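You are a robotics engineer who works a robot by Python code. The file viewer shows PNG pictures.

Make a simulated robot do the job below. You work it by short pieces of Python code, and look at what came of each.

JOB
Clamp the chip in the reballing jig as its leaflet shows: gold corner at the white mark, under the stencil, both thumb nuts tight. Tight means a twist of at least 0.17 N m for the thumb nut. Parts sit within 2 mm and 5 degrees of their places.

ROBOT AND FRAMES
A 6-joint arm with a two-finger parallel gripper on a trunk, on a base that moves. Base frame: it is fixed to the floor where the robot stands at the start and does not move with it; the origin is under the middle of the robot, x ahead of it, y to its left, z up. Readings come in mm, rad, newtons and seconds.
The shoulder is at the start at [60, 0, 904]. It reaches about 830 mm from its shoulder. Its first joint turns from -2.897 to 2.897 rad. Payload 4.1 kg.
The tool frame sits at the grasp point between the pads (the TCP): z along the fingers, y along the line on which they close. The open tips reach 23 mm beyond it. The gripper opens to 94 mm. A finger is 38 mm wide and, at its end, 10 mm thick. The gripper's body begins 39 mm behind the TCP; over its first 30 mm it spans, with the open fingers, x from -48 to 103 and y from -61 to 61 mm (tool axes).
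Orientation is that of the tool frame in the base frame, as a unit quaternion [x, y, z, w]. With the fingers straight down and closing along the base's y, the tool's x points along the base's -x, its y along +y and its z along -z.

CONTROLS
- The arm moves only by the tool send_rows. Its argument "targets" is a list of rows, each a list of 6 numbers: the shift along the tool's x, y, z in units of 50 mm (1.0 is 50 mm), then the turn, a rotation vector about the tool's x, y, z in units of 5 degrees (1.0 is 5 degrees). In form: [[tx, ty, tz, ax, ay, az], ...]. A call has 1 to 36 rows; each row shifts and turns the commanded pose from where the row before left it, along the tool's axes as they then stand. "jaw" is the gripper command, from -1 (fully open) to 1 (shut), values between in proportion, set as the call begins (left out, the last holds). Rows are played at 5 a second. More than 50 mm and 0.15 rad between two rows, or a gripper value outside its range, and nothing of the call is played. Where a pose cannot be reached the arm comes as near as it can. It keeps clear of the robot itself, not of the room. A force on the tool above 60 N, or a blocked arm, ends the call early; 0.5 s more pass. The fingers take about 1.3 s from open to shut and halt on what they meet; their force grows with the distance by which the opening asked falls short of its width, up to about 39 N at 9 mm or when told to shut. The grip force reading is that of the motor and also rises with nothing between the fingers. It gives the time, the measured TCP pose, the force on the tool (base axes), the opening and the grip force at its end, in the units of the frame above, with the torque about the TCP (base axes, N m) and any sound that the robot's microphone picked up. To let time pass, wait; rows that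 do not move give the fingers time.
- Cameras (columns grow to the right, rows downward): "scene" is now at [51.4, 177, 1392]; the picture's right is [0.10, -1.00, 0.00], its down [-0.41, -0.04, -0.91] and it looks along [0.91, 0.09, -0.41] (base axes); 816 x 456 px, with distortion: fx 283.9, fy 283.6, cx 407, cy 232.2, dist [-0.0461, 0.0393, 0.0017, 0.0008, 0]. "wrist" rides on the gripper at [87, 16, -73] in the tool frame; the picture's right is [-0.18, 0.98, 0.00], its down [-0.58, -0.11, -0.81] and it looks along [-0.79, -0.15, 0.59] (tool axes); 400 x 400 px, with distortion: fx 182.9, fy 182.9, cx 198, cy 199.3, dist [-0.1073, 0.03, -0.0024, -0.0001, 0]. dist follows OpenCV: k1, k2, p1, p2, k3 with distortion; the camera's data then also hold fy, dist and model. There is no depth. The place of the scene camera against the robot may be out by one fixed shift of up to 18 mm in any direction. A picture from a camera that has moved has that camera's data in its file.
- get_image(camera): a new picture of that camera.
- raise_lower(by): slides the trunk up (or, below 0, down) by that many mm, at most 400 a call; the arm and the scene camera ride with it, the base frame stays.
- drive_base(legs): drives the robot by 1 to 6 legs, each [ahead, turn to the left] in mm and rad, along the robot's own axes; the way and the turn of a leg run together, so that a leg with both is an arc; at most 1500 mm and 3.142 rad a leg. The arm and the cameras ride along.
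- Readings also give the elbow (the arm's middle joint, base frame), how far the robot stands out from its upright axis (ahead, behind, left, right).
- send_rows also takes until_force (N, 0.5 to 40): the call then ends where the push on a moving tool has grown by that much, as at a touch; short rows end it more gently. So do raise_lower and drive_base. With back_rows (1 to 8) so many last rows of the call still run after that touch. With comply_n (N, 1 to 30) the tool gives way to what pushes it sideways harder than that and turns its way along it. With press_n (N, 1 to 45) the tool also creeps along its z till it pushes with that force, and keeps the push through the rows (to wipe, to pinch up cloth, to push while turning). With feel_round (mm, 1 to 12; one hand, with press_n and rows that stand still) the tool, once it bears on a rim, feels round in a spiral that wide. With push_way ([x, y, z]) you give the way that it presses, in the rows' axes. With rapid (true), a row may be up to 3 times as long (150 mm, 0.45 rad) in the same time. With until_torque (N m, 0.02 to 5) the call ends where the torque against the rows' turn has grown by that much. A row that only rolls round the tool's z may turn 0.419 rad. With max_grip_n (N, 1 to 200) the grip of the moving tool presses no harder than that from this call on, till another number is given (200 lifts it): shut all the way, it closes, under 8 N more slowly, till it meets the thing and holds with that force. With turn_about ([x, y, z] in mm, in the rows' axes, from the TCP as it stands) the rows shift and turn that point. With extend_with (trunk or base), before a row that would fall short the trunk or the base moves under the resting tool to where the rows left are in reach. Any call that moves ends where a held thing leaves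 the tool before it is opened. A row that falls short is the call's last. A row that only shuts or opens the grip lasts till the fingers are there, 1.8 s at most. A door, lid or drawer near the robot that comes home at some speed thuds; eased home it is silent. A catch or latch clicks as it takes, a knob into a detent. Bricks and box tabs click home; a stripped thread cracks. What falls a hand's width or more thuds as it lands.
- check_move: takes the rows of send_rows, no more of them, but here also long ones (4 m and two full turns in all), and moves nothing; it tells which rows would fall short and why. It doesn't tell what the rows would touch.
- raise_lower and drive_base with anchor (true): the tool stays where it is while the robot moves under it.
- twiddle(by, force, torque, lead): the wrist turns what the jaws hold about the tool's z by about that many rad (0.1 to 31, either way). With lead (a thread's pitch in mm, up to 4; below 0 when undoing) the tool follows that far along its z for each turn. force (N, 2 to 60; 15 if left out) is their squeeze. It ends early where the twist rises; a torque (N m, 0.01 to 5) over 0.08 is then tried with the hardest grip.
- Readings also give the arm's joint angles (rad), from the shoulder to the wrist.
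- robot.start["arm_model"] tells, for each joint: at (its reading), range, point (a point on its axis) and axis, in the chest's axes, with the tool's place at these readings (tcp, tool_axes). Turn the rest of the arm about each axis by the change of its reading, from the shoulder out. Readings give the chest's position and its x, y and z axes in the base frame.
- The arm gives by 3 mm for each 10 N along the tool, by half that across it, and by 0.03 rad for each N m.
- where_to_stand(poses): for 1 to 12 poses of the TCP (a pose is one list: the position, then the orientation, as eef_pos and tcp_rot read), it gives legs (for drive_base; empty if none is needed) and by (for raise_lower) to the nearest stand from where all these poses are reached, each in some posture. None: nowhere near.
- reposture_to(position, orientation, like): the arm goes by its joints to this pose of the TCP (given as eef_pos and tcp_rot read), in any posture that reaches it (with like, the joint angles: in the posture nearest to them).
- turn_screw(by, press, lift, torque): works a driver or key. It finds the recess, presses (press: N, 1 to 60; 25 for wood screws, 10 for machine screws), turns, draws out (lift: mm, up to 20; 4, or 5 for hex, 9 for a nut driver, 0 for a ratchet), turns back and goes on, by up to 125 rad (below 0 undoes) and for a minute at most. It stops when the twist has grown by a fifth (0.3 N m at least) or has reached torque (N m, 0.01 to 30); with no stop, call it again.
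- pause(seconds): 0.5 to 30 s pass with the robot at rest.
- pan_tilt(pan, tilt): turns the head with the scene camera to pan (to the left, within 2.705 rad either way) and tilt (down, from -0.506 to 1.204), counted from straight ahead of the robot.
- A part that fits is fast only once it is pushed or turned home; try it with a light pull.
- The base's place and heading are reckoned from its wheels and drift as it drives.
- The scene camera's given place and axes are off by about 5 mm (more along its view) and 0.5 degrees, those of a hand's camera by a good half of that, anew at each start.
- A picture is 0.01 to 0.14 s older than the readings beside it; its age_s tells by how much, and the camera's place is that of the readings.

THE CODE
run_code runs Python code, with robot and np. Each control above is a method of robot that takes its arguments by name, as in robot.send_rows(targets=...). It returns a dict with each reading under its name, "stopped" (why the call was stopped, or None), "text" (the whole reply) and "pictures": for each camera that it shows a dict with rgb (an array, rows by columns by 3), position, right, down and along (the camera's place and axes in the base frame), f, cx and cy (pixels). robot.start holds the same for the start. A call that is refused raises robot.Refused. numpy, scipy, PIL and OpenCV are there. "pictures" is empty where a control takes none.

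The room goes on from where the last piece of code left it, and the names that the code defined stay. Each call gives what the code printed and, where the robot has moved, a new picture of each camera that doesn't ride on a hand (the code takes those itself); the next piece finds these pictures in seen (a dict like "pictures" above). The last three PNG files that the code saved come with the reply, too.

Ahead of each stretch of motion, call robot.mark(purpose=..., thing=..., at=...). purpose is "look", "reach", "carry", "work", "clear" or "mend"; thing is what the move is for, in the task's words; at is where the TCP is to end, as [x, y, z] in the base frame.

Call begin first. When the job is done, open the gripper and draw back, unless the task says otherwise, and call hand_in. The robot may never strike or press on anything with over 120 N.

Request:
begin()

```text
The code runs in /workdir/runs/start0.
time: 0.0
eef_pos: [358.6, -235.2, 1204.3]
tcp_rot: [0.0, 1.0, -0.001, 0.001]
wrist_force: [0.0, -0.3, 0.1]
ft_torque: [0.0, -0.04, 0.0]
width: 94.1
finger_force: 0.0
joint angles: [0.667, 0.18, 0.0, 0.949, 0.0, 2.011, -0.667]
elbow: [133.4, -58.9, 1201.6]
trunk travel left (down, up): [-334.0, 256.0]
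robot x, y, heading: [-1.4, -1.9, -0.001]
stands out: [412.0, 257.0, 285.0, 297.0]
chest position: [-0.1, 0.7, 903.2]
chest axes: [[1.0, 0.0, 0.0], [0.0, 1.0, 0.0], [0.0, 0.0, 1.0]]
head pan, tilt: [0.096, 0.428]
at 0 s; pictures: scene
```

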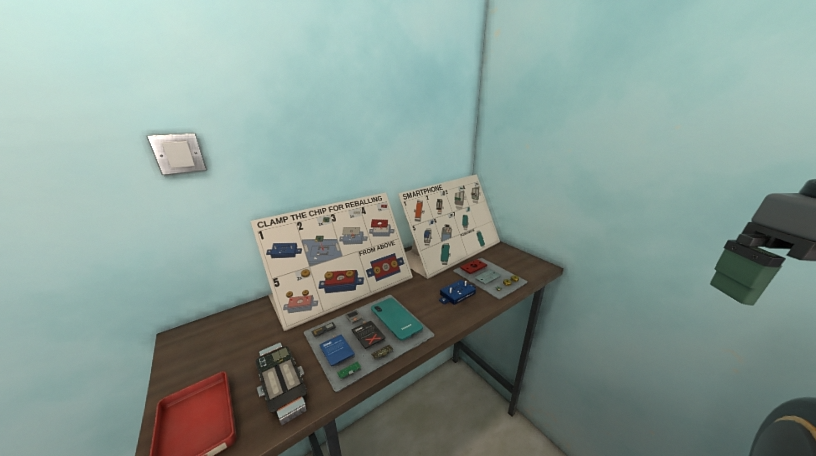

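```python
import cv2, json
from PIL import Image
print({k:v for k,v in robot.start.items() if k not in('pictures','text')})
p=robot.start['pictures']['scene']
print({k:v for k,v in p.items() if k!='rgb'})
im=p['rgb']
def crop(im,x0,y0,x1,y1,s,name):
    c=cv2.resize(im[y0:y1,x0:x1],None,fx=s,fy=s,interpolation=cv2.INTER_CUBIC)
    Image.fromarray(c).save(name)
crop(im,240,180,420,340,6,'a.png')
crop(im,420,240,560,320,8,'b.png')
w=robot.get_image(camera='wrist')
print(w.keys())
Image.fromarray(w['pictures']['wrist']['rgb']).save('c.png')
print({k:v for k,v in w['pictures']['wrist'].items() if k!='rgb'})
```

```text
{'stopped': None, 'time': 0.0, 'eef_pos': [358.6, -235.2, 1204.3], 'tcp_rot': [0.0, 1.0, -0.001, 0.001], 'wrist_force': [0.0, -0.3, 0.1], 'ft_torque': [0.0, -0.04, 0.0], 'width': 94.1, 'finger_force': 0.0, 'joint angles': [0.667, 0.18, 0.0, 0.949, 0.0, 2.011, -0.667], 'elbow': [133.4, -58.9, 1201.6], 'trunk travel left (down, up)': [-334.0, 256.0], 'robot x, y, heading': [-1.4, -1.9, -0.001], 'stands out': [412.0, 257.0, 285.0, 297.0], 'chest position': [-0.1, 0.7, 903.2], 'chest axes': [[1.0, 0.0, 0.0], [0.0, 1.0, 0.0], [0.0, 0.0, 1.0]], 'head pan, tilt': [0.096, 0.428], 'arm_model': {'at': [0.66689, 0.17977, 0.0, 0.94911, -0.00017, 2.00992, -0.66672], 'range': [[-2.86234, 2.86234], [-1.46608, 2.05949], [0.0, 0.0], [0.03491, 2.56563], [-2.86234, 2.86234], [-2.00713, 2.00713], [-3.00197, 3.00197]], 'point': [[60.0, 0.0, -160.8], [60.0, 0.0, 0.1], [73.2, -10.4, 92.2], [131.9, -56.6, 300.7], [196.3, -107.3, 379.6], [359.0, -235.4, 477.5], [359.1, -235.5, 407.5]], 'axis': [[0.0, 0.0, -1.0], [0.6186, 0.7857, 0.0], [0.0, 0.0, 0.0], [0.6186, 0.7857, 0.0], [0.7103, -0.5592, 0.4276], [0.6186, 0.7857, -0.0001], [0.002, -0.0017, -1.0]], 'slides': [False, False, False,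 False, False, False, False], 'tcp': [359.3, -235.7, 300.5], 'tool_axes': [[-1.0, 0.0002, -0.002], [0.0002, 1.0, -0.0017], [0.002, -0.0017, -1.0]]}}
{'position': array([  51.4,  177. , 1392. ]), 'right': array([ 0.0951, -0.9955,  0.    ]), 'down': array([-0.4127, -0.0394, -0.91  ]), 'along': array([ 0.9059,  0.0866, -0.4145]), 'f': 283.9, 'cx': 407.0, 'cy': 232.2, 'fy': 283.6, 'dist': array([-0.0461,  0.0393,  0.0017,  0.0008,  0.    ]), 'model': 'radial', 'age_s': 0.118}
dict_keys(['stopped', 'text', 'taken', 'pictures'])
{'position': array([ 272.3, -220. , 1277.9]), 'right': array([ 1.843e-01,  9.829e-01, -4.000e-04]), 'down': array([ 0.5795, -0.1083,  0.8077]), 'along': array([ 0.7938, -0.1491, -0.5895]), 'f': 182.9, 'cx': 198.0, 'cy': 199.3, 'fy': 182.9, 'dist': array([-1.073e-01,  3.000e-02, -2.400e-03, -1.000e-04,  0.000e+00]), 'model': 'radial', 'age_s': 0.11}
at 0 s; pictures: a.png, b.png, c.png
```

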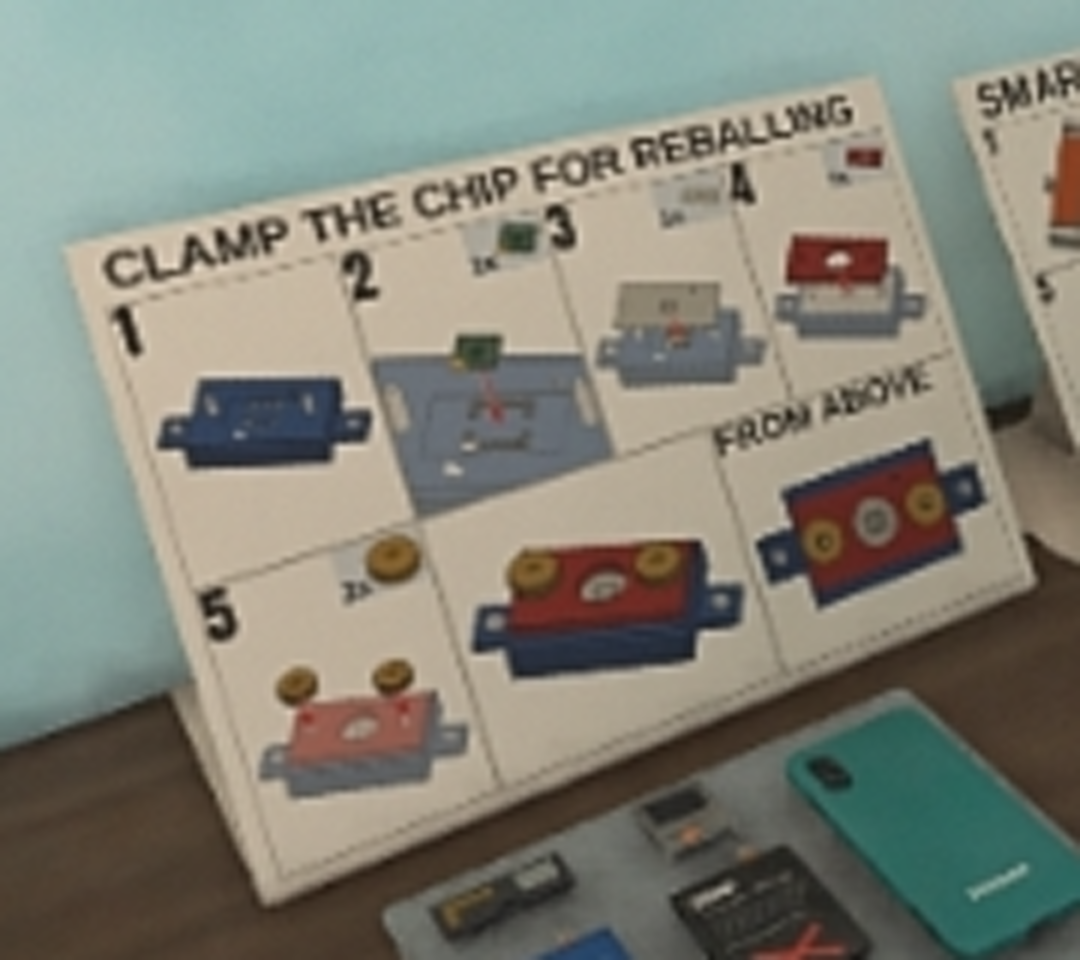

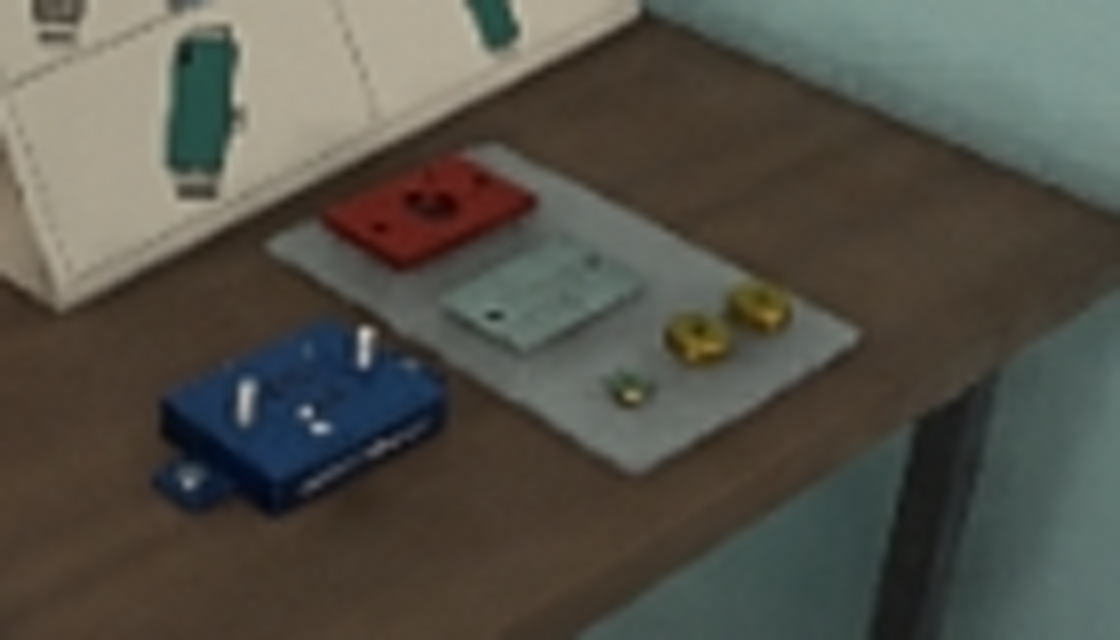

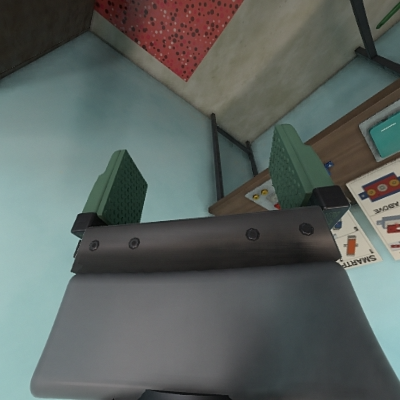

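```python
from scipy.spatial.transform import Rotation as Rot
np.set_printoptions(precision=2,suppress=True,linewidth=150)
def Kd(p): return np.array([[p['f'],0,p['cx']],[0,p.get('fy',p['f']),p['cy']],[0,0,1.]]),np.array(p['dist'],float)
def Rc(p): return np.array([p['right'],p['down'],p['along']],float).T
def ray(p,u,v):
    K,d=Kd(p)
    x=cv2.undistortPointsIter(np.array([[[u,v]]],float),K,d,None,None,(3,100,1e-9))[0,0]
    r=Rc(p)@np.array([x[0],x[1],1]);return np.array(p['position'],float),r/np.linalg.norm(r)
def onz(p,u,v,z):
    o,r=ray(p,u,v);return o+r*(z-o[2])/r[2]
def proj(p,P):
    K,d=Kd(p);P=np.atleast_2d(np.array(P,float))
    c=(P-p['position'])@Rc(p)
    return cv2.projectPoints(c,np.zeros(3),np.zeros(3),K,d)[0][:,0]
def tri(obs):
    A=np.zeros((3,3));b=np.zeros(3)
    for p,u,v in obs:
        o,r=ray(p,u,v);M=np.eye(3)-np.outer(r,r);A+=M;b+=M@o
    X=np.linalg.solve(A,b)
    return X,[np.round(proj(p,X)[0]-[u,v],1) for p,u,v in obs]
S0=p;W0=w['pictures']['wrist']
print('foot',onz(p,511,414,0),onz(p,455,361,0))
for z in (700,750,800,850):
    print(z,[onz(p,u,v,z) for u,v in [(564,269),(502,241),(157,333),(266,456),(458,291),(541,291)]])
crop(W0['rgb'],200,60,400,280,5,'a.png')
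crop(im,400,220,600,440,5,'b.png')
```

```text
foot [ 986.6  -249.03    0.  ] [1281.13    8.18    0.  ]
700 [array([1226.09, -438.31,  700.  ]), array([1497.48, -212.27,  700.  ]), array([ 681.93, 1073.56,  700.  ]), array([374.21, 514.44, 700.  ]), array([1011.52,   61.46,  700.  ]), array([1042.01, -275.46,  700.  ])]
750 [array([1141.21, -393.85,  750.  ]), array([1393.  , -184.14,  750.  ]), array([ 636.37, 1008.78,  750.  ]), array([350.88, 490.06, 750.  ]), array([942.15,  69.81, 750.  ]), array([ 970.43, -242.77,  750.  ])]
800 [array([1056.34, -349.39,  800.  ]), array([1288.51, -156.02,  800.  ]), array([590.81, 944.  , 800.  ]), array([327.56, 465.68, 800.  ]), array([872.77,  78.16, 800.  ]), array([ 898.86, -210.07,  800.  ])]
850 [array([ 971.46, -304.93,  850.  ]), array([1184.02, -127.89,  850.  ]), array([545.25, 879.22, 850.  ]), array([304.23, 441.3 , 850.  ]), array([803.4 ,  86.51, 850.  ]), array([ 827.28, -177.38,  850.  ])]
at 0 s; pictures: a.png, b.png
```

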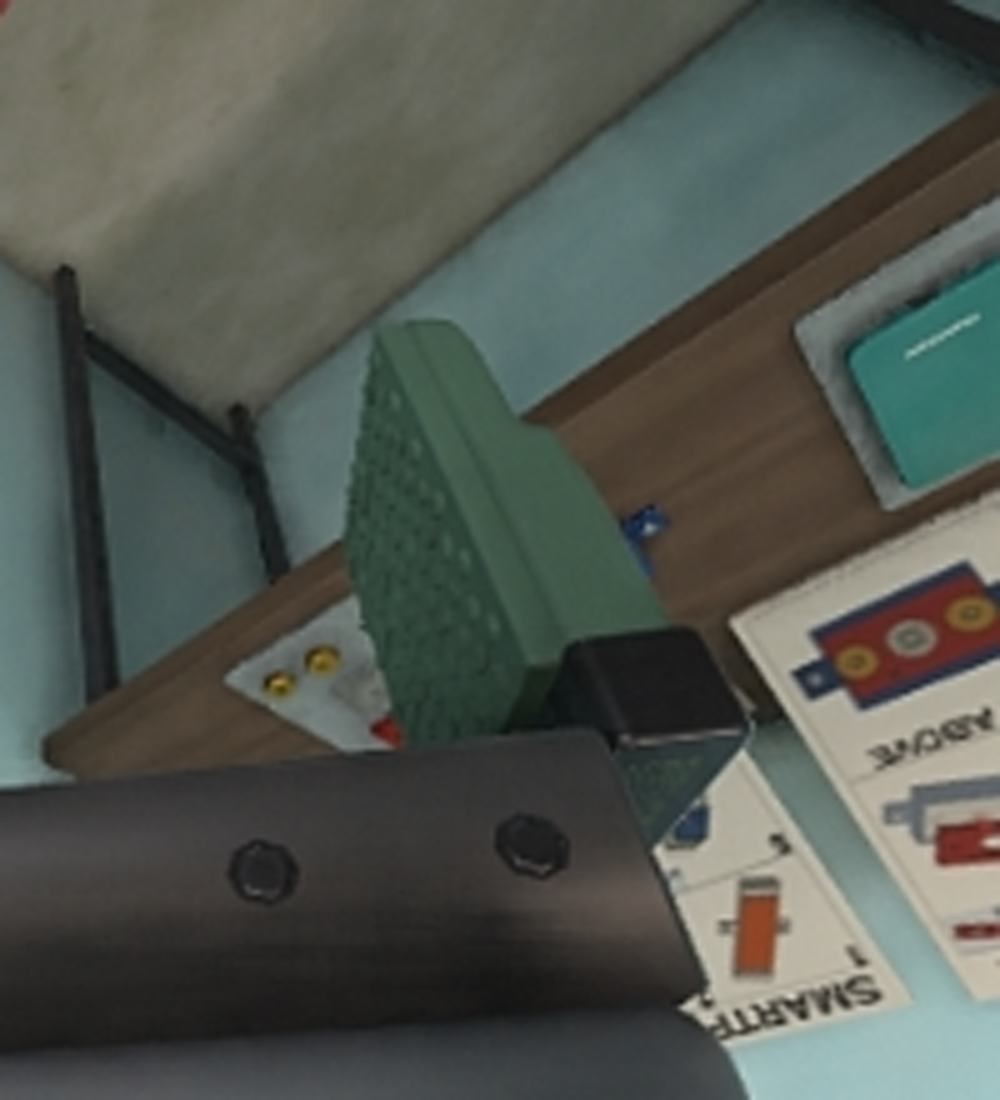

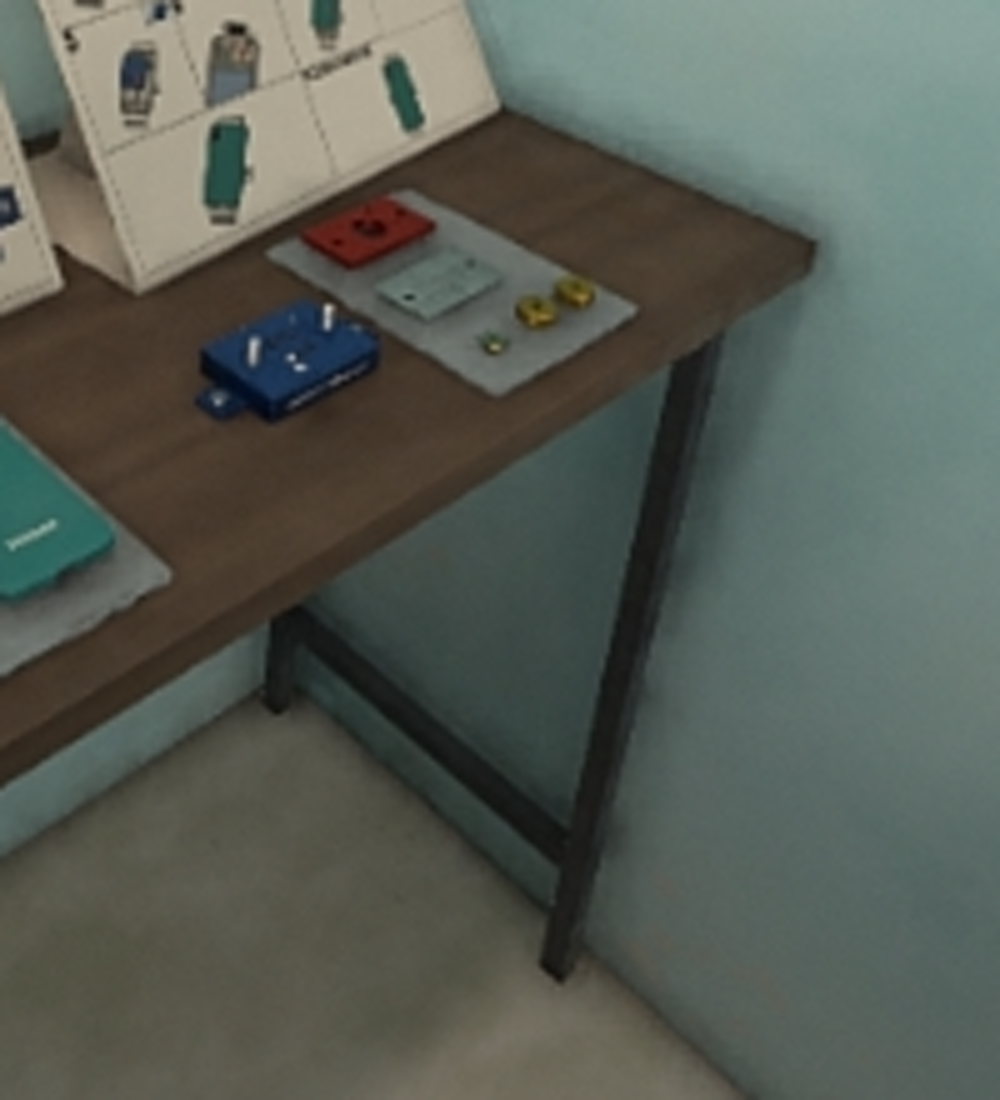

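```python
def A(x,y): return 200+(x+.5)/5-.5,60+(y+.5)/5-.5
def B(x,y): return 400+(x+.5)/5-.5,220+(y+.5)/5-.5
for n,a,b in [('nutL',(322,660),(536,311)),('nutR',(280,684),(574,292)),('matcorner',(225,680),(637,311)),('tab corner',(45,755),(817,243)),('ear',(648,522),(218,400)),('foot',(65,268),(556,978)),('foot2',(238,406),(276,712)),('phonemat',(795,325),(172,576))]:
    print(n,tri([(W0,*A(*a)),(S0,*B(*b))]))
```

```text
nutL (array([843.47, -73.3 , 859.88]), [array([0.4, 1.6]), array([0.2, 2. ])])
nutR (array([ 867.66, -103.19,  860.35]), [array([0.4, 1.6]), array([0.2, 1.9])])
matcorner (array([ 864.52, -144.63,  851.48]), [array([0.3, 1.3]), array([0.2, 1.5])])
tab corner (array([ 960.46, -299.06,  847.97]), [array([0.5, 2.2]), array([0.4, 2.8])])
ear (array([742.08, 133.81, 852.6 ]), [array([0.5, 1.8]), array([0.2, 2.1])])
foot (array([ 956.74, -239.71,   26.67]), [array([0.4, 0.7]), array([0.5, 1.3])])
foot2 (array([1247.62,   11.09,   20.76]), [array([0.3, 0.7]), array([0.3, 1.1])])
phonemat (array([598.68, 159.74, 852.88]), [array([0.4, 1.7]), array([0.3, 1.9])])
at 0 s; pictures: none, as the robot has not moved
```

```python
e1=onz(p,*B(817,243),850);e2=onz(p,*B(0,745),850);e3=onz(p,266,456,850)
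print(e1,e2,e3)
d=(e3-e1)[:2];d/=np.linalg.norm(d);th=np.arctan2(d[1],d[0])-np.pi/2;print(th)
ea=np.array([np.cos(th),np.sin(th)]);el=np.array([-np.sin(th),np.cos(th)])
al=lambda P:np.array([P[:2]@ea,P[:2]@el])
for n,P in [('corner',e1),('wall',onz(p,*B(585,945),0)),('wall',onz(p,*B(750,1095),0)),('jig',onz(p,*B(290,340),868)),('chip',onz(p,*B(493,343),853)),('sten',onz(p,*B(438,283),853)),('red',onz(p,*B(368,227),857)),('nut',onz(p,*B(574,290),858)),('leaf2',onz(p,*B(137,293),850)),('leaf2',onz(p,*B(500,108),850)),('leaf1',onz(p,285,331,850))]:
    print(n,P,al(P))
def sim(legs):
    x=np.zeros(2);h=0;m=0
    for L,t in legs:
        for i in range(100):
            h+=t/200;x=x+L/100*np.array([np.cos(h),np.sin(h)]);h+=t/200
            c=x+Rot.from_euler('z',h).as_matrix()[:2,:2]@[412,-297]
            m=min(m,c@el)
    return x,al(x),h,m
for legs in ([[60,-0.95],[400,1.55]],[[0,-1.0],[450,1.55]],[[80,-1.0],[380,1.6]],[[0,-1.1],[470,1.65]]): print(legs,sim(legs))
```

```text
[ 976.81 -303.51  850.  ] [497.5 236.5 850. ] [304.23 441.3  850.  ]
0.7344795046010288
corner [ 976.81 -303.51  850.  ] [ 521.55 -879.92]
wall [1017.08 -283.57    0.  ] [ 564.81 -892.11]
wall [ 890.31 -397.14    0.  ] [ 394.61 -891.43]
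jig [796.14  89.58 868.  ] [ 650.92 -467.09]
chip [826.02 -42.63 853.  ] [ 584.48 -585.24]
sten [893.51 -18.46 853.  ] [ 650.77 -612.53]
red [957.35  22.07 857.  ] [ 725.32 -625.23]
nut [ 885.41 -107.08  858.  ] [ 585.36 -672.87]
leaf2 [866.7  186.69 850.  ] [ 768.37 -442.31]
leaf2 [1181.02 -117.07  850.  ] [ 798.06 -878.41]
leaf1 [582.56 549.88 850.  ] [800.9   17.68]
[[60, -0.95], [400, 1.55]] (array([407.01, -89.3 ]), array([ 242.22, -339.05]), 0.5999999999999994, np.float64(-774.5570105077784))
[[0, -1.0], [450, 1.55]] (array([396.05, -90.65]), array([ 233.19, -332.71]), 0.5500000000000007, np.float64(-764.7157297291617))
[[80, -1.0], [380, 1.6]] (array([ 401.27, -104.47]), array([ 227.8 , -346.47]), 0.6000000000000006, np.float64(-785.9621212118598))
[[0, -1.1], [470, 1.65]] (array([ 402.75, -113.64]), array([ 222.75, -354.26]), 0.550000000000002, np.float64(-787.1891273851262))
at 0 s; pictures: none, as the robot has not moved
```

```python
legs=[[70,-1.05],[392,1.64]]
x,a_,h,m=sim(legs);print(x,a_,h,m)
t=x+Rot.from_euler('z',h).as_matrix()[:2,:2]@[360,-233]
robot.mark(purpose='reach',thing='chip',at=[float(t[0]),float(t[1]),1204])
r=robot.drive_base(legs=legs);print(r['text'])
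W1=robot.get_image(camera='wrist')['pictures']['wrist']
crop(W1['rgb'],0,0,400,400,2.5,'a.png')
```

```text
[ 398.15 -113.18] [ 219.65 -350.84] 0.5900000000000007 -790.3713775027088
time: 7.0
eef_pos: [832.3, -111.1, 1205.1]
tcp_rot: [-0.283, 0.959, -0.001, 0.001]
wrist_force: [-0.2, -0.2, 0.3]
ft_torque: [0.0, 0.0, 0.01]
width: 94.1
finger_force: 0.0
joint angles: [0.667, 0.18, 0.0, 0.951, 0.0, 2.009, -0.667]
elbow: [545.6, -83.1, 1207.5]
trunk travel left (down, up): [-334.0, 256.0]
robot x, y, heading: [402.0, -109.0, 0.571]
stands out: [412.0, 258.0, 285.0, 297.0]
chest position: [403.6, -107.3, 904.4]
chest axes: [[0.841, 0.5411, 0.0001], [-0.5411, 0.841, 0.0], [-0.0001, -0.0001, 1.0]]
head pan, tilt: [0.096, 0.428]
cut short: leg 2
at 7 s; pictures: scene, a.png
```

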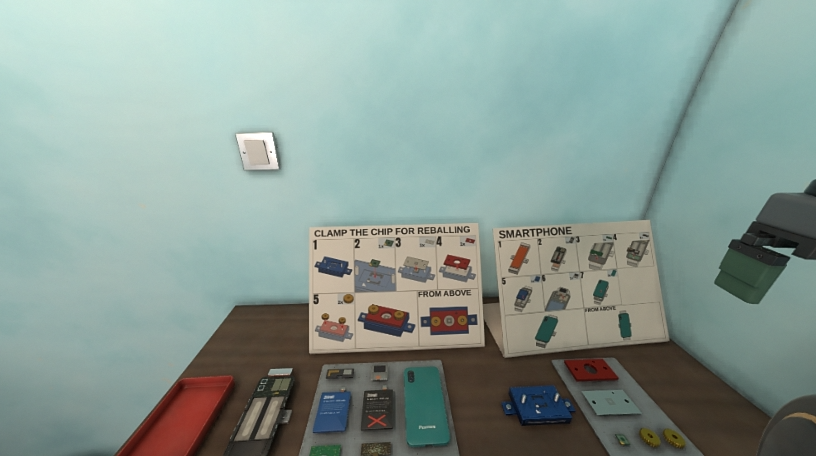

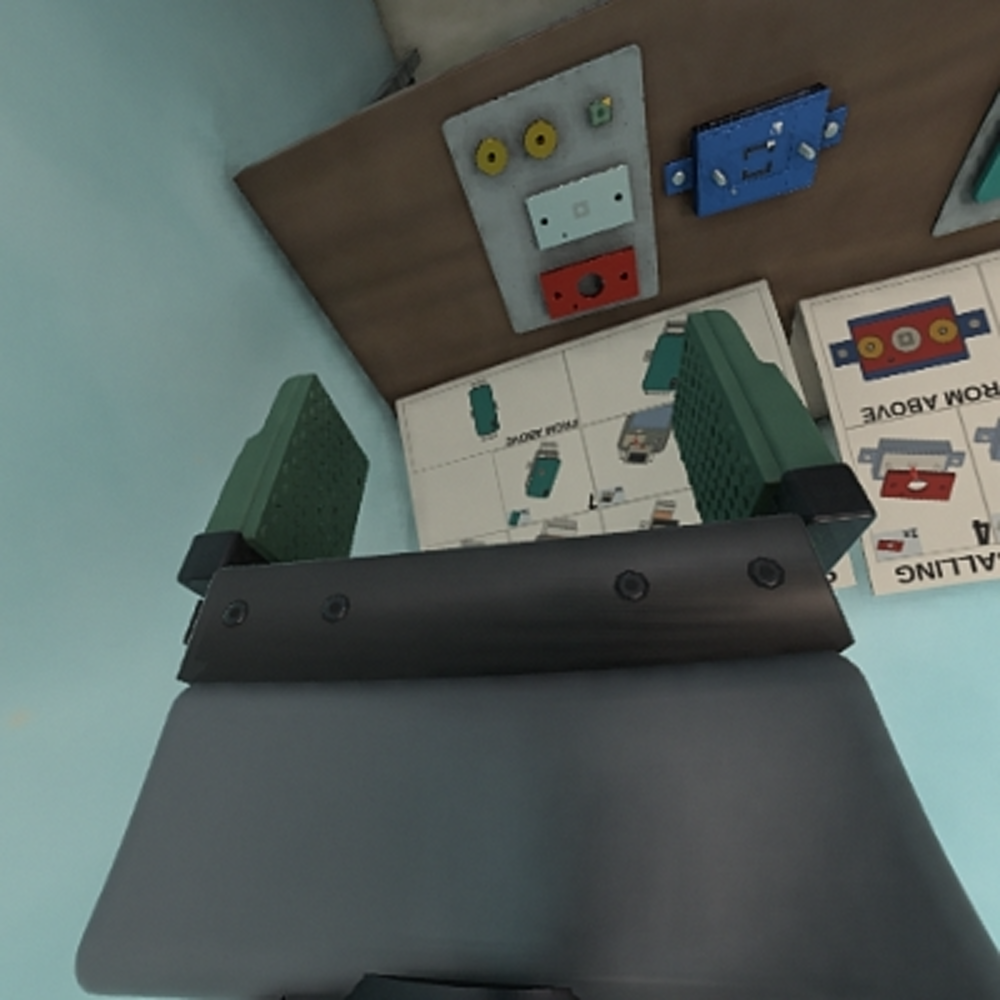

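```python
print(r['stopped'])
S1=seen['scene'];R1=r
crop(S1['rgb'],300,215,495,360,6,'a.png')
crop(S1['rgb'],495,350,695,456,6,'b.png')
c=cv2.resize(W1['rgb'][10:140,170:350][::-1,::-1],None,fx=7,fy=7,interpolation=cv2.INTER_CUBIC);Image.fromarray(c).save('c.png')
```

```text
None
at 7 s; pictures: a.png, b.png, c.png
```

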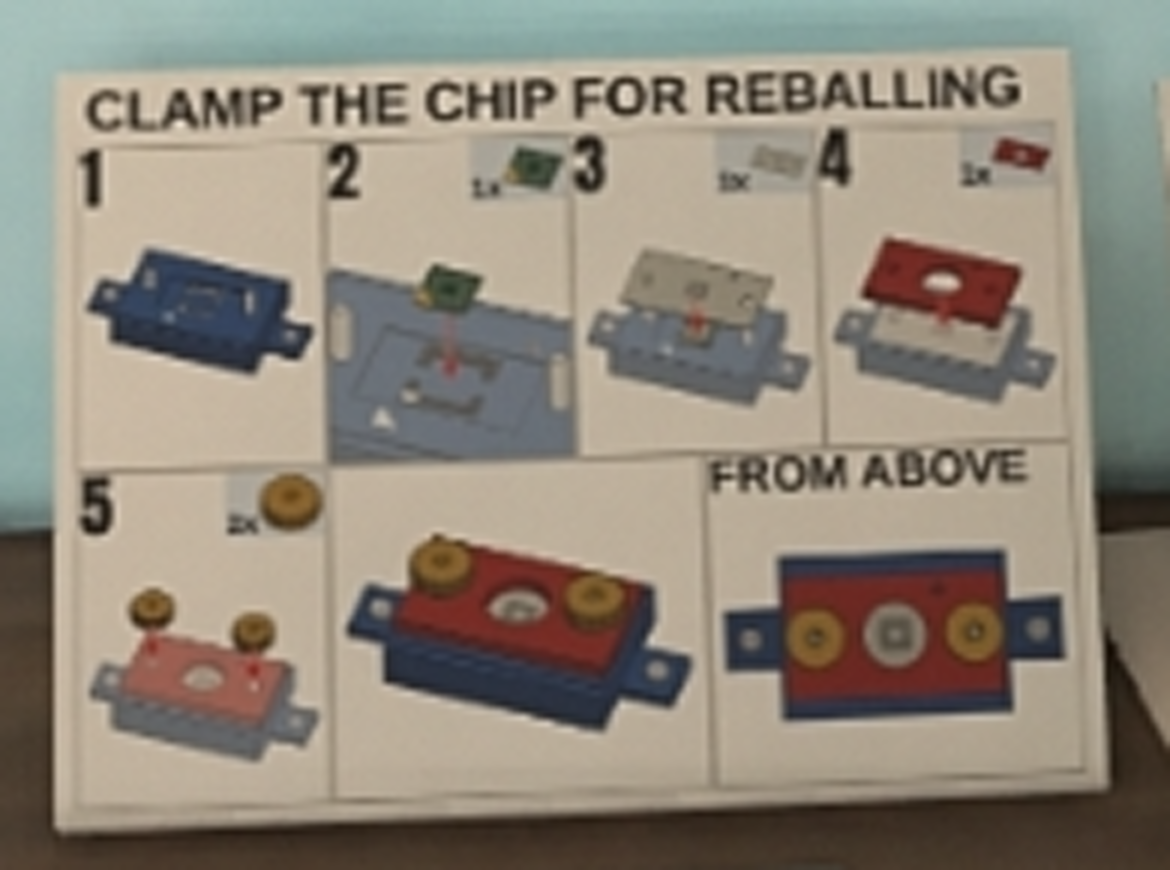

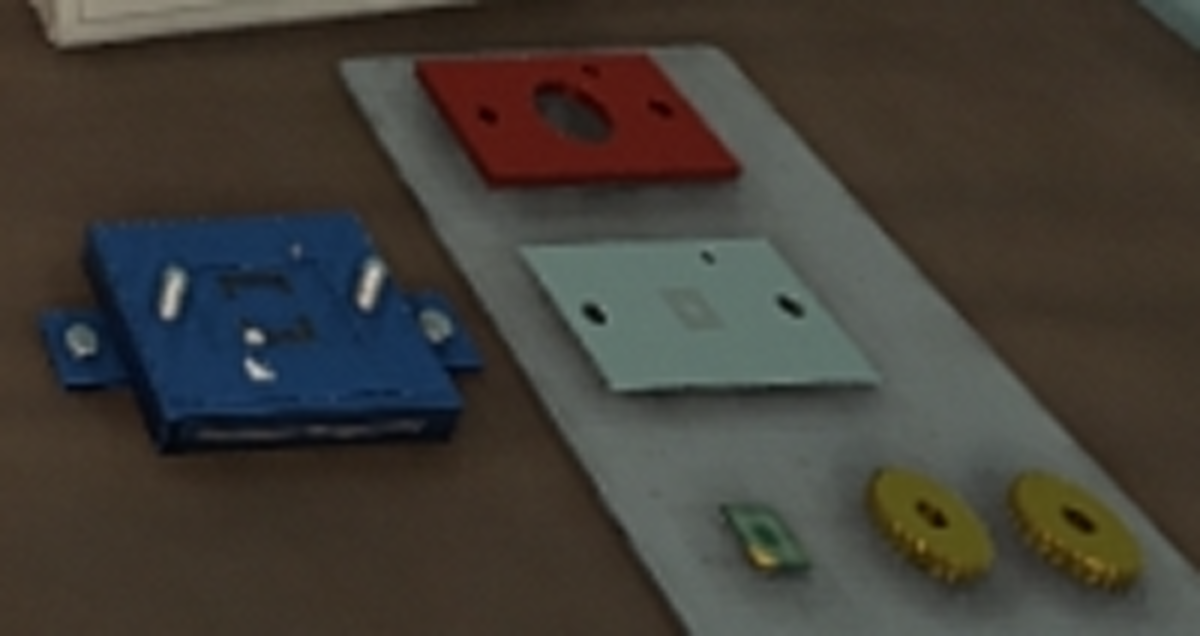

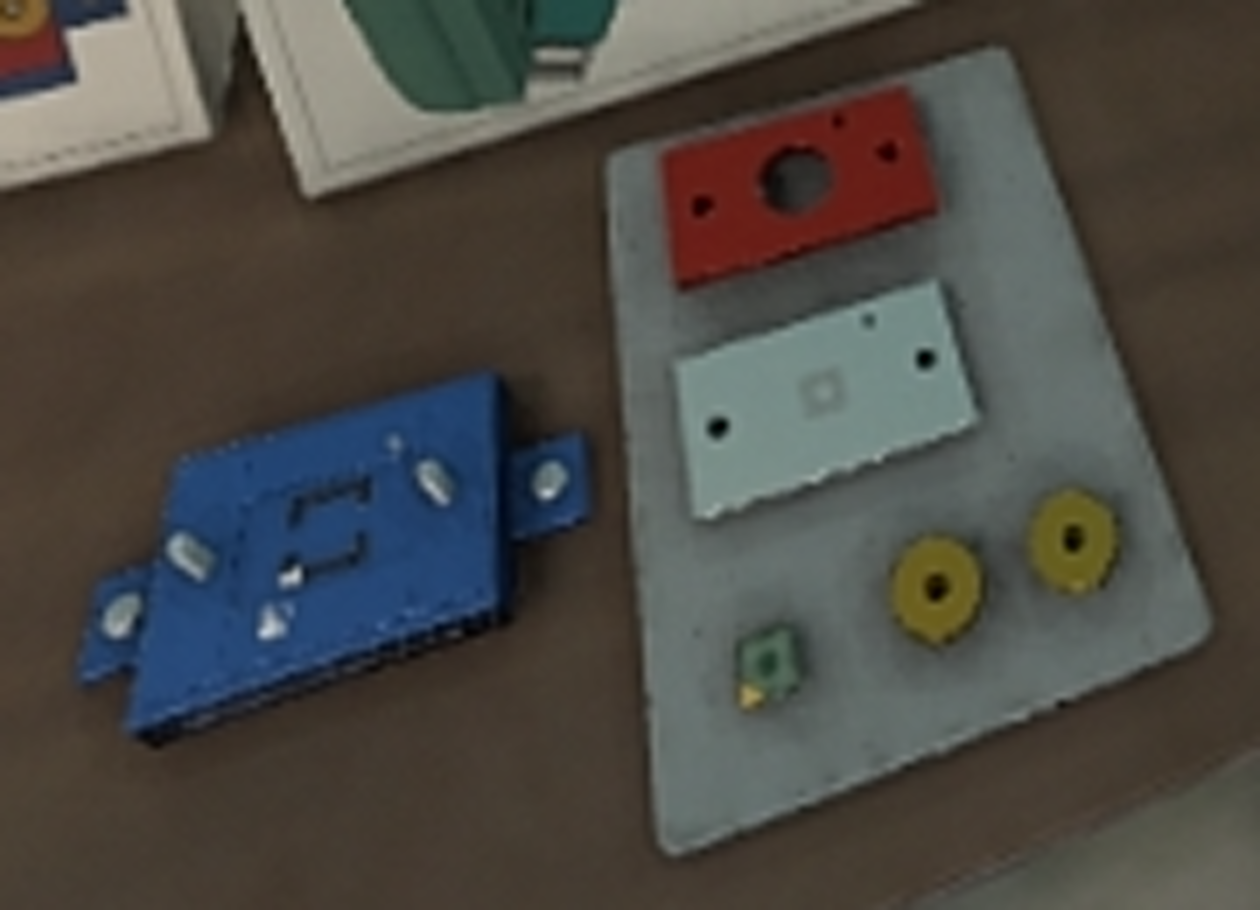

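```python
def B1(x,y): return 495+(x+.5)/6-.5,350+(y+.5)/6-.5
def C1(x,y): return 349-((x+.5)/7-.5),139-((y+.5)/7-.5)
pts={'chip':((769,662),(765,533)),'nutL':((936,587),(932,514)),'nutR':((1073,539),(1079,518)),'stL':((717,427),(594,314)),'stR':((925,358),(791,305)),'stP':((868,320),(708,258)),
'rdL':((701,205),(488,115)),'rdR':((888,152),(660,108)),'rdP':((839,121),(591,71)),'studLtop':((180,545),(177,274)),'studRtop':((427,470),(377,266)),'wdot':((291,574),(255,337)),'wtri':((271,624),(259,371)),'earL':((120,616),(81,340)),'earR':((549,480),(437,324)),
'jigBR':((497,371),(355,214)),'jigBL':((178,462),(90,226)),'jigFL':((124,731),(165,417)),'jigFR':((501,603),(462,405)),'matBL':((608,152),(340,62)),'matBR':((1008,46),(720,46)),'stFL':((697,520),(612,388)),'stFR':((980,418),(880,381)),'stBL':((673,361),(519,247)),'stBR':((938,281),(768,240))}
P1={}
for n,(a,b) in pts.items():
    X,res=tri([(W1,*C1(*a)),(S1,*B1(*b))]);P1[n]=X;print(n,X,al(X),res)
```

```text
chip [804.21 -39.04 873.23] [ 570.7  -567.95] [array([1.4, 2.7]), array([2.9, 3.7])]
nutL [834.87 -72.44 879.64] [ 571.08 -613.3 ] [array([1.5, 2.6]), array([3.3, 3.7])]
nutR [ 858.47 -101.71  881.62] [ 568.97 -650.84] [array([1.6, 2.4]), array([3.7, 3.7])]
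stL [847.77   5.52 871.9 ] [ 632.9  -564.08] [array([1.1, 2.4]), array([2. , 3.1])]
stR [888.6  -41.98 874.26] [ 631.37 -626.69] [array([1.3, 2.4]), array([2.5, 3.2])]
stP [892.34 -20.59 872.89] [ 648.48 -613.32] [array([1.2, 2.2]), array([2.1, 3. ])]
rdL [901.66  45.68 878.45] [ 699.81 -570.38] [array([1. , 2.3]), array([1.5, 2.8])]
rdR [942.39  -1.62 878.92] [ 698.33 -632.79] [array([1.1, 2.3]), array([1.8, 2.9])]
rdP [946.63  19.67 877.67] [ 715.75 -619.84] [array([1. , 2.2]), array([1.6, 2.8])]
studLtop [759.6  111.59 894.41] [ 638.55 -426.26] [array([0.8, 2.9]), array([1.4, 3.2])]
studRtop [800.61  63.35 895.29] [ 636.65 -489.55] [array([1. , 2.7]), array([1.6, 3.1])]
wdot [767.4   87.76 878.4 ] [ 628.37 -449.18] [array([0.8, 2.5]), array([1.4, 2.9])]
wtri [757.07  83.74 878.46] [ 618.   -445.24] [array([0.8, 2.7]), array([1.5, 3. ])]
earL [741.74 131.01 865.98] [ 638.31 -399.88] [array([0.7, 2.9]), array([1.3, 3.2])]
earR [816.72  43.59 867.53] [ 635.36 -515.01] [array([1. , 2.5]), array([1.7, 3. ])]
jigBR [832.87  73.22 876.62] [ 667.21 -503.85] [array([1. , 2.5]), array([1.5, 3. ])]
jigBL [773.95 141.6  876.35] [ 669.31 -413.61] [array([0.8, 2.6]), array([1.1, 2.9])]
jigFL [726.74 101.64 876.19] [ 607.49 -411.63] [array([0.7, 3.1]), array([1.5, 3.3])]
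jigFR [786.34  32.8  875.81] [ 605.59 -502.66] [array([1.1, 2.9]), array([2.1, 3.4])]
matBL [910.25  93.79 862.89] [ 738.43 -540.44] [array([0.8, 2. ]), array([1.1, 2.4])]
matBR [1003.48  -18.02  866.09] [ 732.69 -685.91] [array([1.1, 2.1]), array([1.8, 2.9])]
stFL [825.19  -2.18 870.81] [ 610.98 -554.66] [array([1.3, 2.7]), array([2.4, 3.5])]
stFR [880.25 -63.95 871.14] [ 610.45 -637.41] [array([1.3, 2.3]), array([2.7, 3.2])]
stBL [858.16  27.99 872.29] [ 655.67 -554.37] [array([1. , 2.4]), array([1.8, 2.9])]
stBR [911.37 -35.19 873.81] [ 652.82 -636.92] [array([1.2, 2.2]), array([2.2, 3. ])]
at 7 s; pictures: none, as the robot has not moved
```

```python
def Rdown(phi):
    c,s=np.cos(phi),np.sin(phi)
    return np.array([[-c,-s,0],[-s,c,0],[0,0,-1.]])
ST={'r':R1}
def pose(r=None):
    r=r or ST['r'];return np.array(r['eef_pos'],float),Rot.from_quat(r['tcp_rot']).as_matrix()
def rows_for(P0,R0,way):
    rows=[];P,R=P0,R0
    for Pn,Rn in way:
        rows.append(list(R.T@(Pn-P)/50)+list(Rot.from_matrix(R.T@Rn).as_rotvec()/np.radians(5)))
        P,R=Pn,Rn
    return [[float(x) for x in q] for q in rows]
def line(P0,R0,P1,R1_,step=30,n=None,ease=True):
    rv=Rot.from_matrix(R0.T@R1_).as_rotvec()
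    if n is None: n=max(1,int(np.ceil(max(np.linalg.norm(P1-P0)/step,np.linalg.norm(rv)/0.09)*(1.3 if ease else 1))))
    out=[]
    for i in range(1,n+1):
        t=i/n
        if ease: t=0.5*t+0.5*(3*t*t-2*t**3)
        out.append((P0+(P1-P0)*t,R0@Rot.from_rotvec(rv*t).as_matrix()))
    return out
def show(r):
    P,R=pose(r)
    print('t',r['time'],'P',P,'al',al(P),'phi %.4f'%np.arctan2(-R[1,0],-R[0,0]),'tilt',np.round(R[:2,2],4).tolist(),'F',r['wrist_force'],'T',r['ft_torque'],'w',r['width'],'gf',r['finger_force'],'stop',r['stopped'])
    extra=[l for l in r['text'].split('\n') if l.split(':')[0] not in ('time','eef_pos','tcp_rot','wrist_force','ft_torque','width','finger_force','joint angles','elbow','trunk travel left (down, up)','robot x, y, heading','stands out','chest position','chest axes','head pan, tilt')]
    if extra: print(extra)
def send(rows,**k):
    r=robot.send_rows(targets=rows,**k);ST['r']=r;show(r);return r
def go(P,phi,step=30,n=None,hold=0,ease=True,**k):
    P0,R0=pose();P=np.array(P,float);Rn=Rdown(phi) if np.isscalar(phi) else phi
    return send(rows_for(P0,R0,line(P0,R0,P,Rn,step,n,ease))+[[0.]*6]*hold,**k)
def W(a,l,z): return np.array([*(a*ea+l*el),z])
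def jaw(wd): return float(1-2*wd/94.)
PICS={'W1':(W1,R1)}
def snap(name,fn='a.png',s=2.5):
    q=robot.get_image(camera='wrist')['pictures']['wrist'];PICS[name]=(q,ST['r'])
    Image.fromarray(cv2.resize(q['rgb'][::-1,::-1],None,fx=s,fy=s,interpolation=cv2.INTER_CUBIC)).save(fn);return q
def ortho(q,z,a0,a1,l0,l1,s=8):
    # picture up = +a, right = -l
    aa=a1-(np.arange(int((a1-a0)*s))+.5)/s;ll=l1-(np.arange(int((l1-l0)*s))+.5)/s
    L,Aa=np.meshgrid(ll,aa)
    P=np.stack([Aa*ea[0]+L*el[0],Aa*ea[1]+L*el[1],np.full_like(L,z)],-1).reshape(-1,3)
    c=(P-q['position'])@Rc(q);x=c[:,0]/c[:,2];y=c[:,1]/c[:,2];K,d=Kd(q);r2=x*x+y*y;f=1+d[0]*r2+d[1]*r2*r2
    u=K[0,0]*(x*f+2*d[2]*x*y+d[3]*(r2+2*x*x))+K[0,2];v=K[1,1]*(y*f+d[2]*(r2+2*y*y)+2*d[3]*x*y)+K[1,2]
    return cv2.remap(q['rgb'],u.reshape(L.shape).astype('f4'),v.reshape(L.shape).astype('f4'),cv2.INTER_CUBIC)
T=W(575,-545,1000)
robot.mark(purpose='reach',thing='chip',at=[float(x) for x in W(572,-570,885)])
r=go(T,0.715,jaw=jaw(34),hold=1);print(T,r['joint angles'],r['chest position'])
W2=snap('W2')
```

```text
t 9.4 P [791.2 -18.7 999.9] al [ 574.68 -544.14] phi 0.7068 tilt [0.0014, -0.0038] F [-0.2, 0.7, 0.4] T [0.03, 0.01, -0.02] w 34.6 gf 0.0 stop None
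["joints allow a turn about the tool's z of: [3.491, -2.443]"]
[ 792.01  -19.12 1000.  ] [0.408, -0.096, 0.0, 1.899, -0.002, 1.337, -0.545] [403.6, -107.3, 904.4]
at 9 s; pictures: scene, a.png
```

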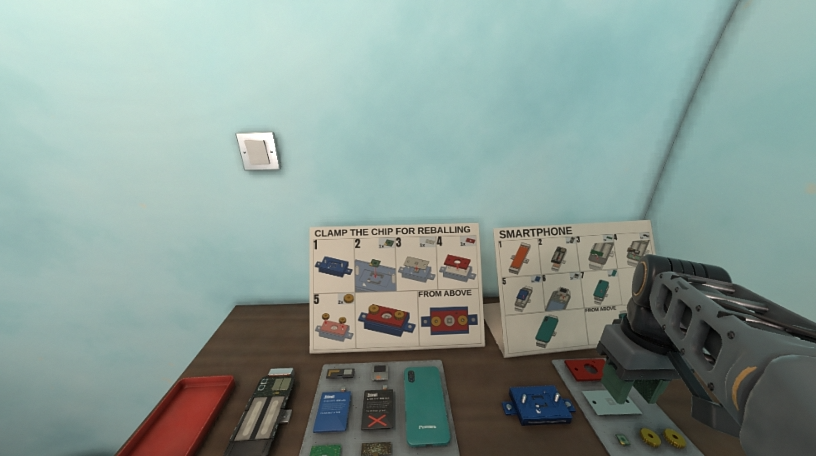

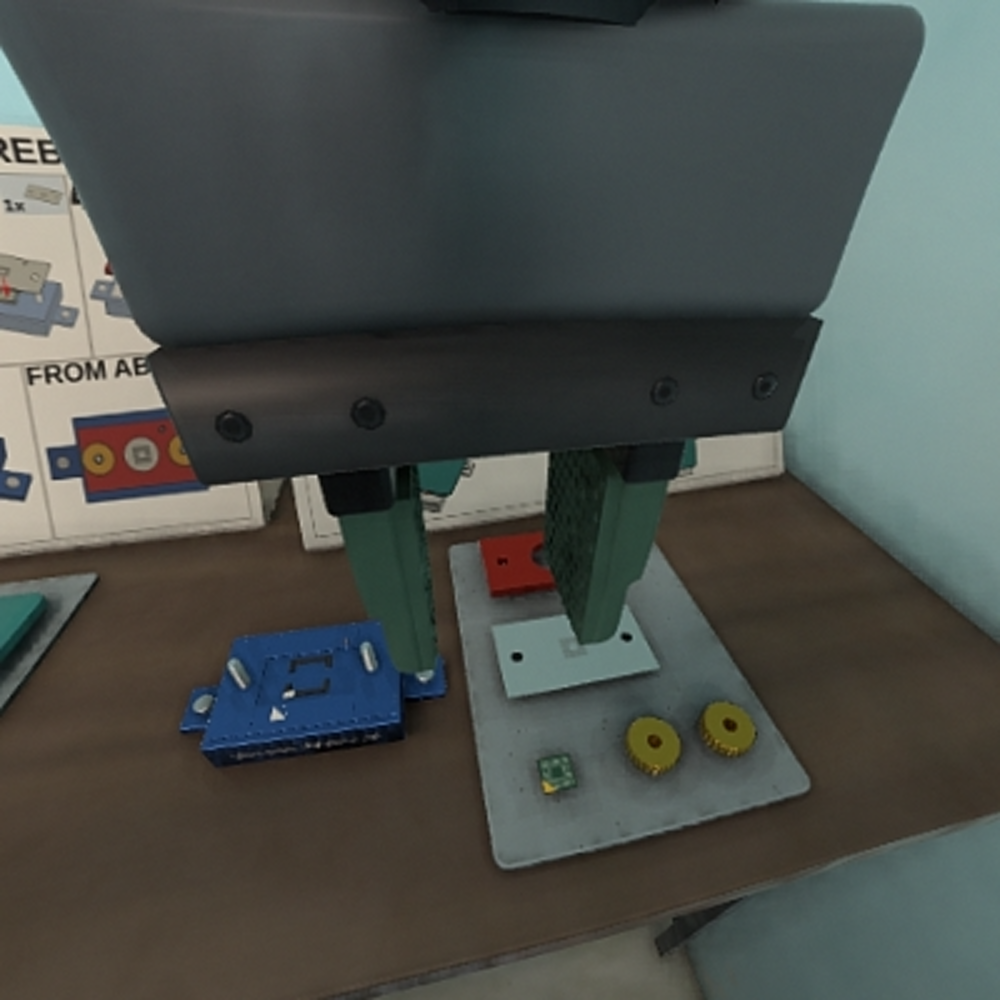

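```python
def zoom(q,x0,y0,x1,y1,s,fn):
    # coordinates in the 180deg-turned picture
    im=q['rgb'][::-1,::-1]
    Image.fromarray(cv2.resize(im[y0:y1,x0:x1],None,fx=s,fy=s,interpolation=cv2.INTER_CUBIC)).save(fn)
    return lambda x,y:(399-(x0+(x+.5)/s-.5),399-(y0+(y+.5)/s-.5))
Z2a=zoom(W2,65,235,185,315,10,'a.png')
Z2b=zoom(W2,180,205,320,330,8,'b.png')
```

```text
at 9 s; pictures: a.png, b.png
```

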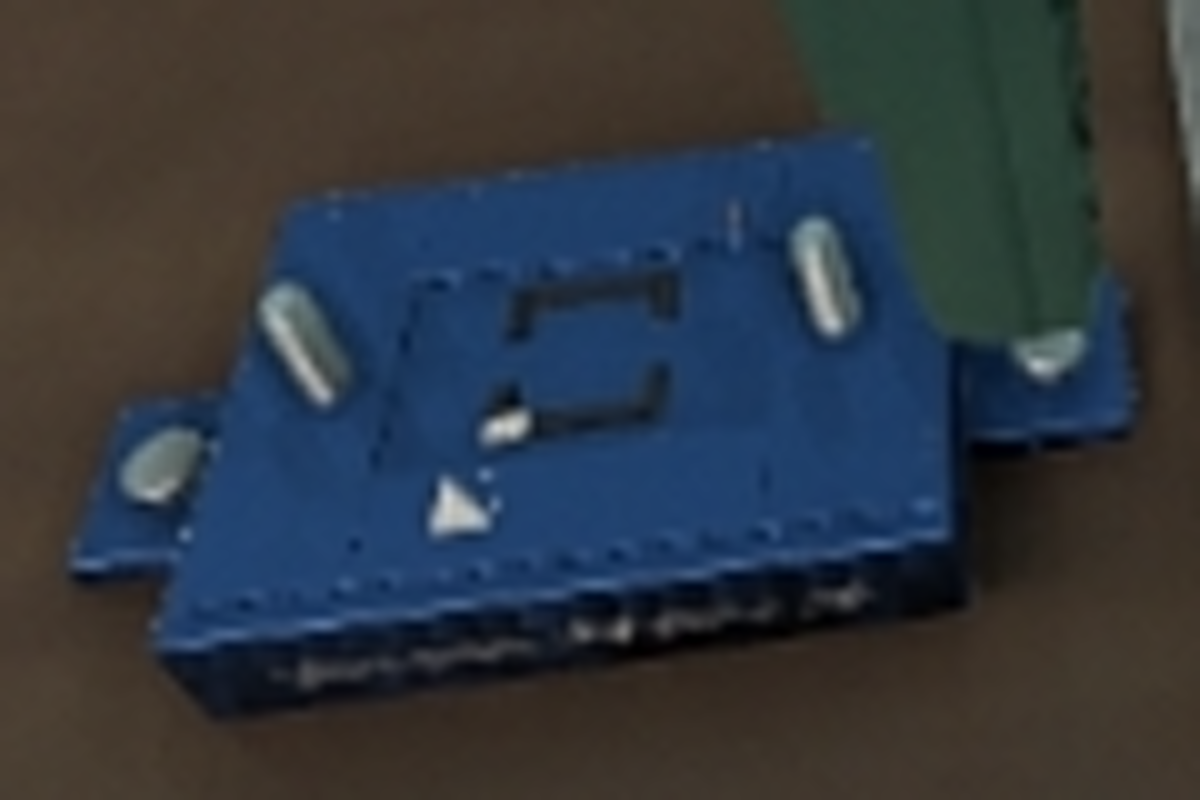

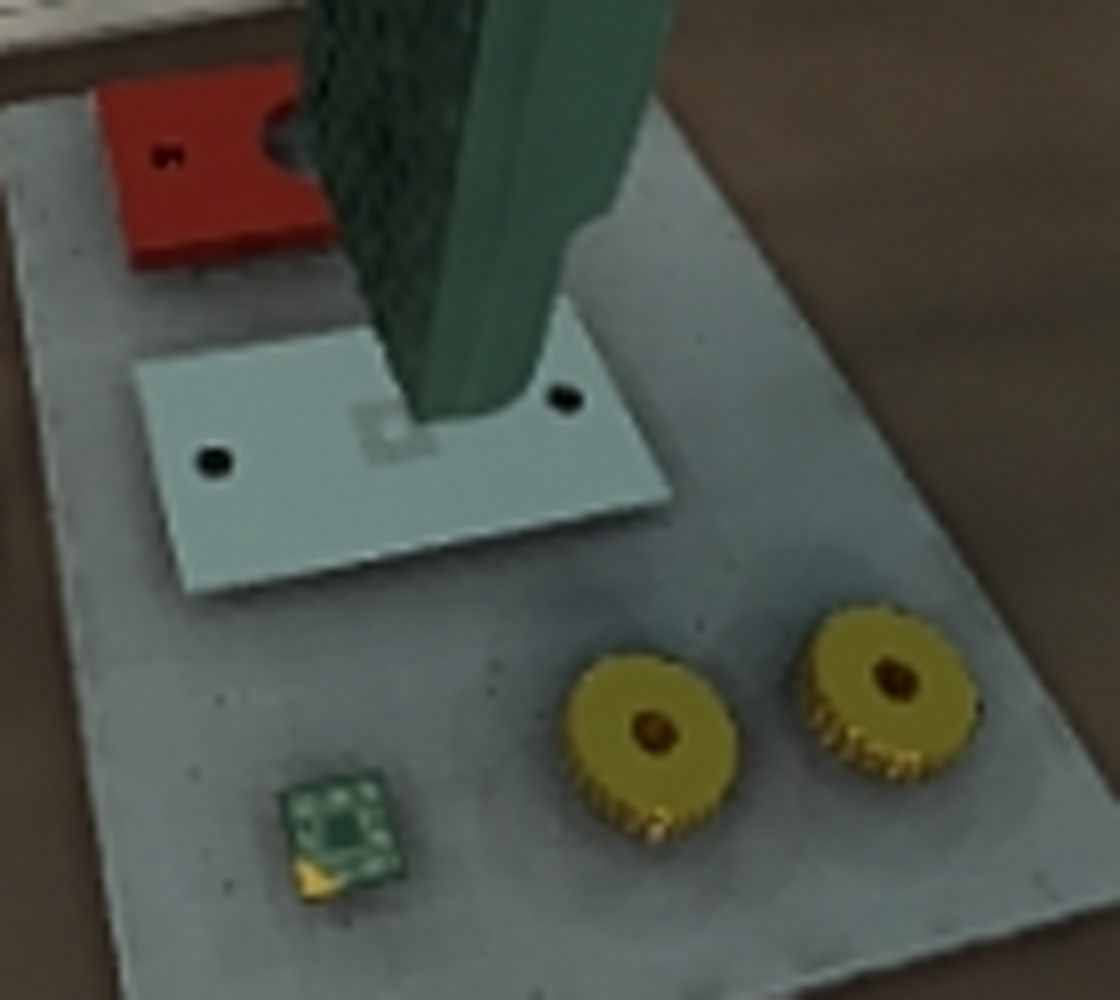

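```python
pts2={'chip':Z2b(343,830),'nutL':Z2b(654,732),'nutR':Z2b(896,680),'stL':Z2b(214,461),'stR':Z2b(565,398),'rdL':Z2b(168,156),'stFL':Z2b(187,594),'stFR':Z2b(673,495),'stBL':Z2b(133,364),
'studLtop':Z2a(285,305),'studRtop':Z2a(815,236),'wdot':Z2a(505,427),'wtri':Z2a(455,510),'earL':Z2a(162,463),'jigBL':Z2a(290,205),'jigFL':Z2a(152,648),'jigFR':Z2a(950,535)}
for n,uv in pts2.items():
    X,res=tri([(W1,*C1(*pts[n][0])),(W2,*uv)]);print(n,X,al(X),res)
```

```text
chip [803.62 -39.38 857.51] [ 570.04 -567.81] [array([0.1, 0.1]), array([-0.1, -0.2])]
nutL [835.72 -73.72 862.92] [ 570.85 -614.81] [array([0.1, 0.1]), array([-0.1, -0.2])]
nutR [ 860.78 -104.02  863.08] [ 569.14 -654.09] [array([0.1, 0.1]), array([-0.1, -0.2])]
stL [847.75   5.63 858.73] [ 632.96 -563.98] [array([0.1, 0. ]), array([-0.1, -0.1])]
stR [890.77 -42.56 857.93] [ 632.59 -628.59] [array([0., 0.]), array([-0.1, -0.1])]
rdL [902.81  46.75 865.14] [ 701.38 -570.37] [array([0., 0.]), array([-0., -0.])]
stFL [824.51  -2.36 857.48] [ 610.35 -554.34] [array([0.1, 0.1]), array([-0.2, -0.2])]
stFR [882.18 -65.24 855.53] [ 611.01 -639.66] [array([0. , 0.1]), array([-0.1, -0.1])]
stBL [858.34  28.45 859.05] [ 656.11 -554.14] [array([-0., -0.]), array([0.1, 0. ])]
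studLtop [756.94 111.97 885.67] [ 636.83 -424.2 ] [array([ 0.1, -0.1]), array([-0.1, -0. ])]
studRtop [799.01  64.05 884.83] [ 635.93 -487.96] [array([ 0.1, -0. ]), array([-0.1, -0.1])]
wdot [765.32  90.08 866.29] [ 628.38 -446.06] [array([ 0.1, -0. ]), array([-0.1, -0. ])]
wtri [754.58  85.86 866.88] [ 617.57 -442.  ] [array([ 0.2, -0.1]), array([-0.3, -0.1])]
earL [739.1  130.23 858.7 ] [ 635.83 -398.7 ] [array([-0.1,  0. ]), array([ 0.1, -0.1])]
jigBL [771.46 142.52 867.43] [ 668.08 -411.25] [array([ 0.2, -0.1]), array([-0.2, -0. ])]
jigFL [723.93 100.63 869.36] [ 604.73 -410.5 ] [array([ 0., -0.]), array([ 0., -0.])]
jigFR [784.35  33.38 864.73] [ 604.5  -500.89] [array([0.4, 0.2]), array([-0.6, -0.4])]
at 9 s; pictures: none, as the robot has not moved
```

```python
Zf1=zoom(W1,70,180,150,285,10,'a.png')
Zf2=zoom(W1,245,165,330,260,10,'b.png')
crop(S1['rgb'],705,225,800,315,10,'c.png')
def cam_in_tool(q,r):
    P,R=pose(r);return R.T@(q['position']-P),R.T@Rc(q)
for k,(q,r_) in PICS.items():
    t,Rr=cam_in_tool(q,r_);print(k,t,np.round(Rr,4).tolist(),q['position'].tolist())
```

```text
W1 [ 85.55  15.42 -73.75] [[-0.1849, -0.5817, -0.7921], [0.9828, -0.111, -0.1481], [-0.0017, -0.8058, 0.592]] [751.9, -144.5, 1278.7]
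W2 [ 86.    16.01 -73.84] [[-0.1817, -0.5812, -0.7931], [0.9834, -0.1097, -0.145], [-0.0027, -0.8064, 0.5915]] [715.3, -62.1, 1073.8]
at 9 s; pictures: a.png, b.png, c.png
```

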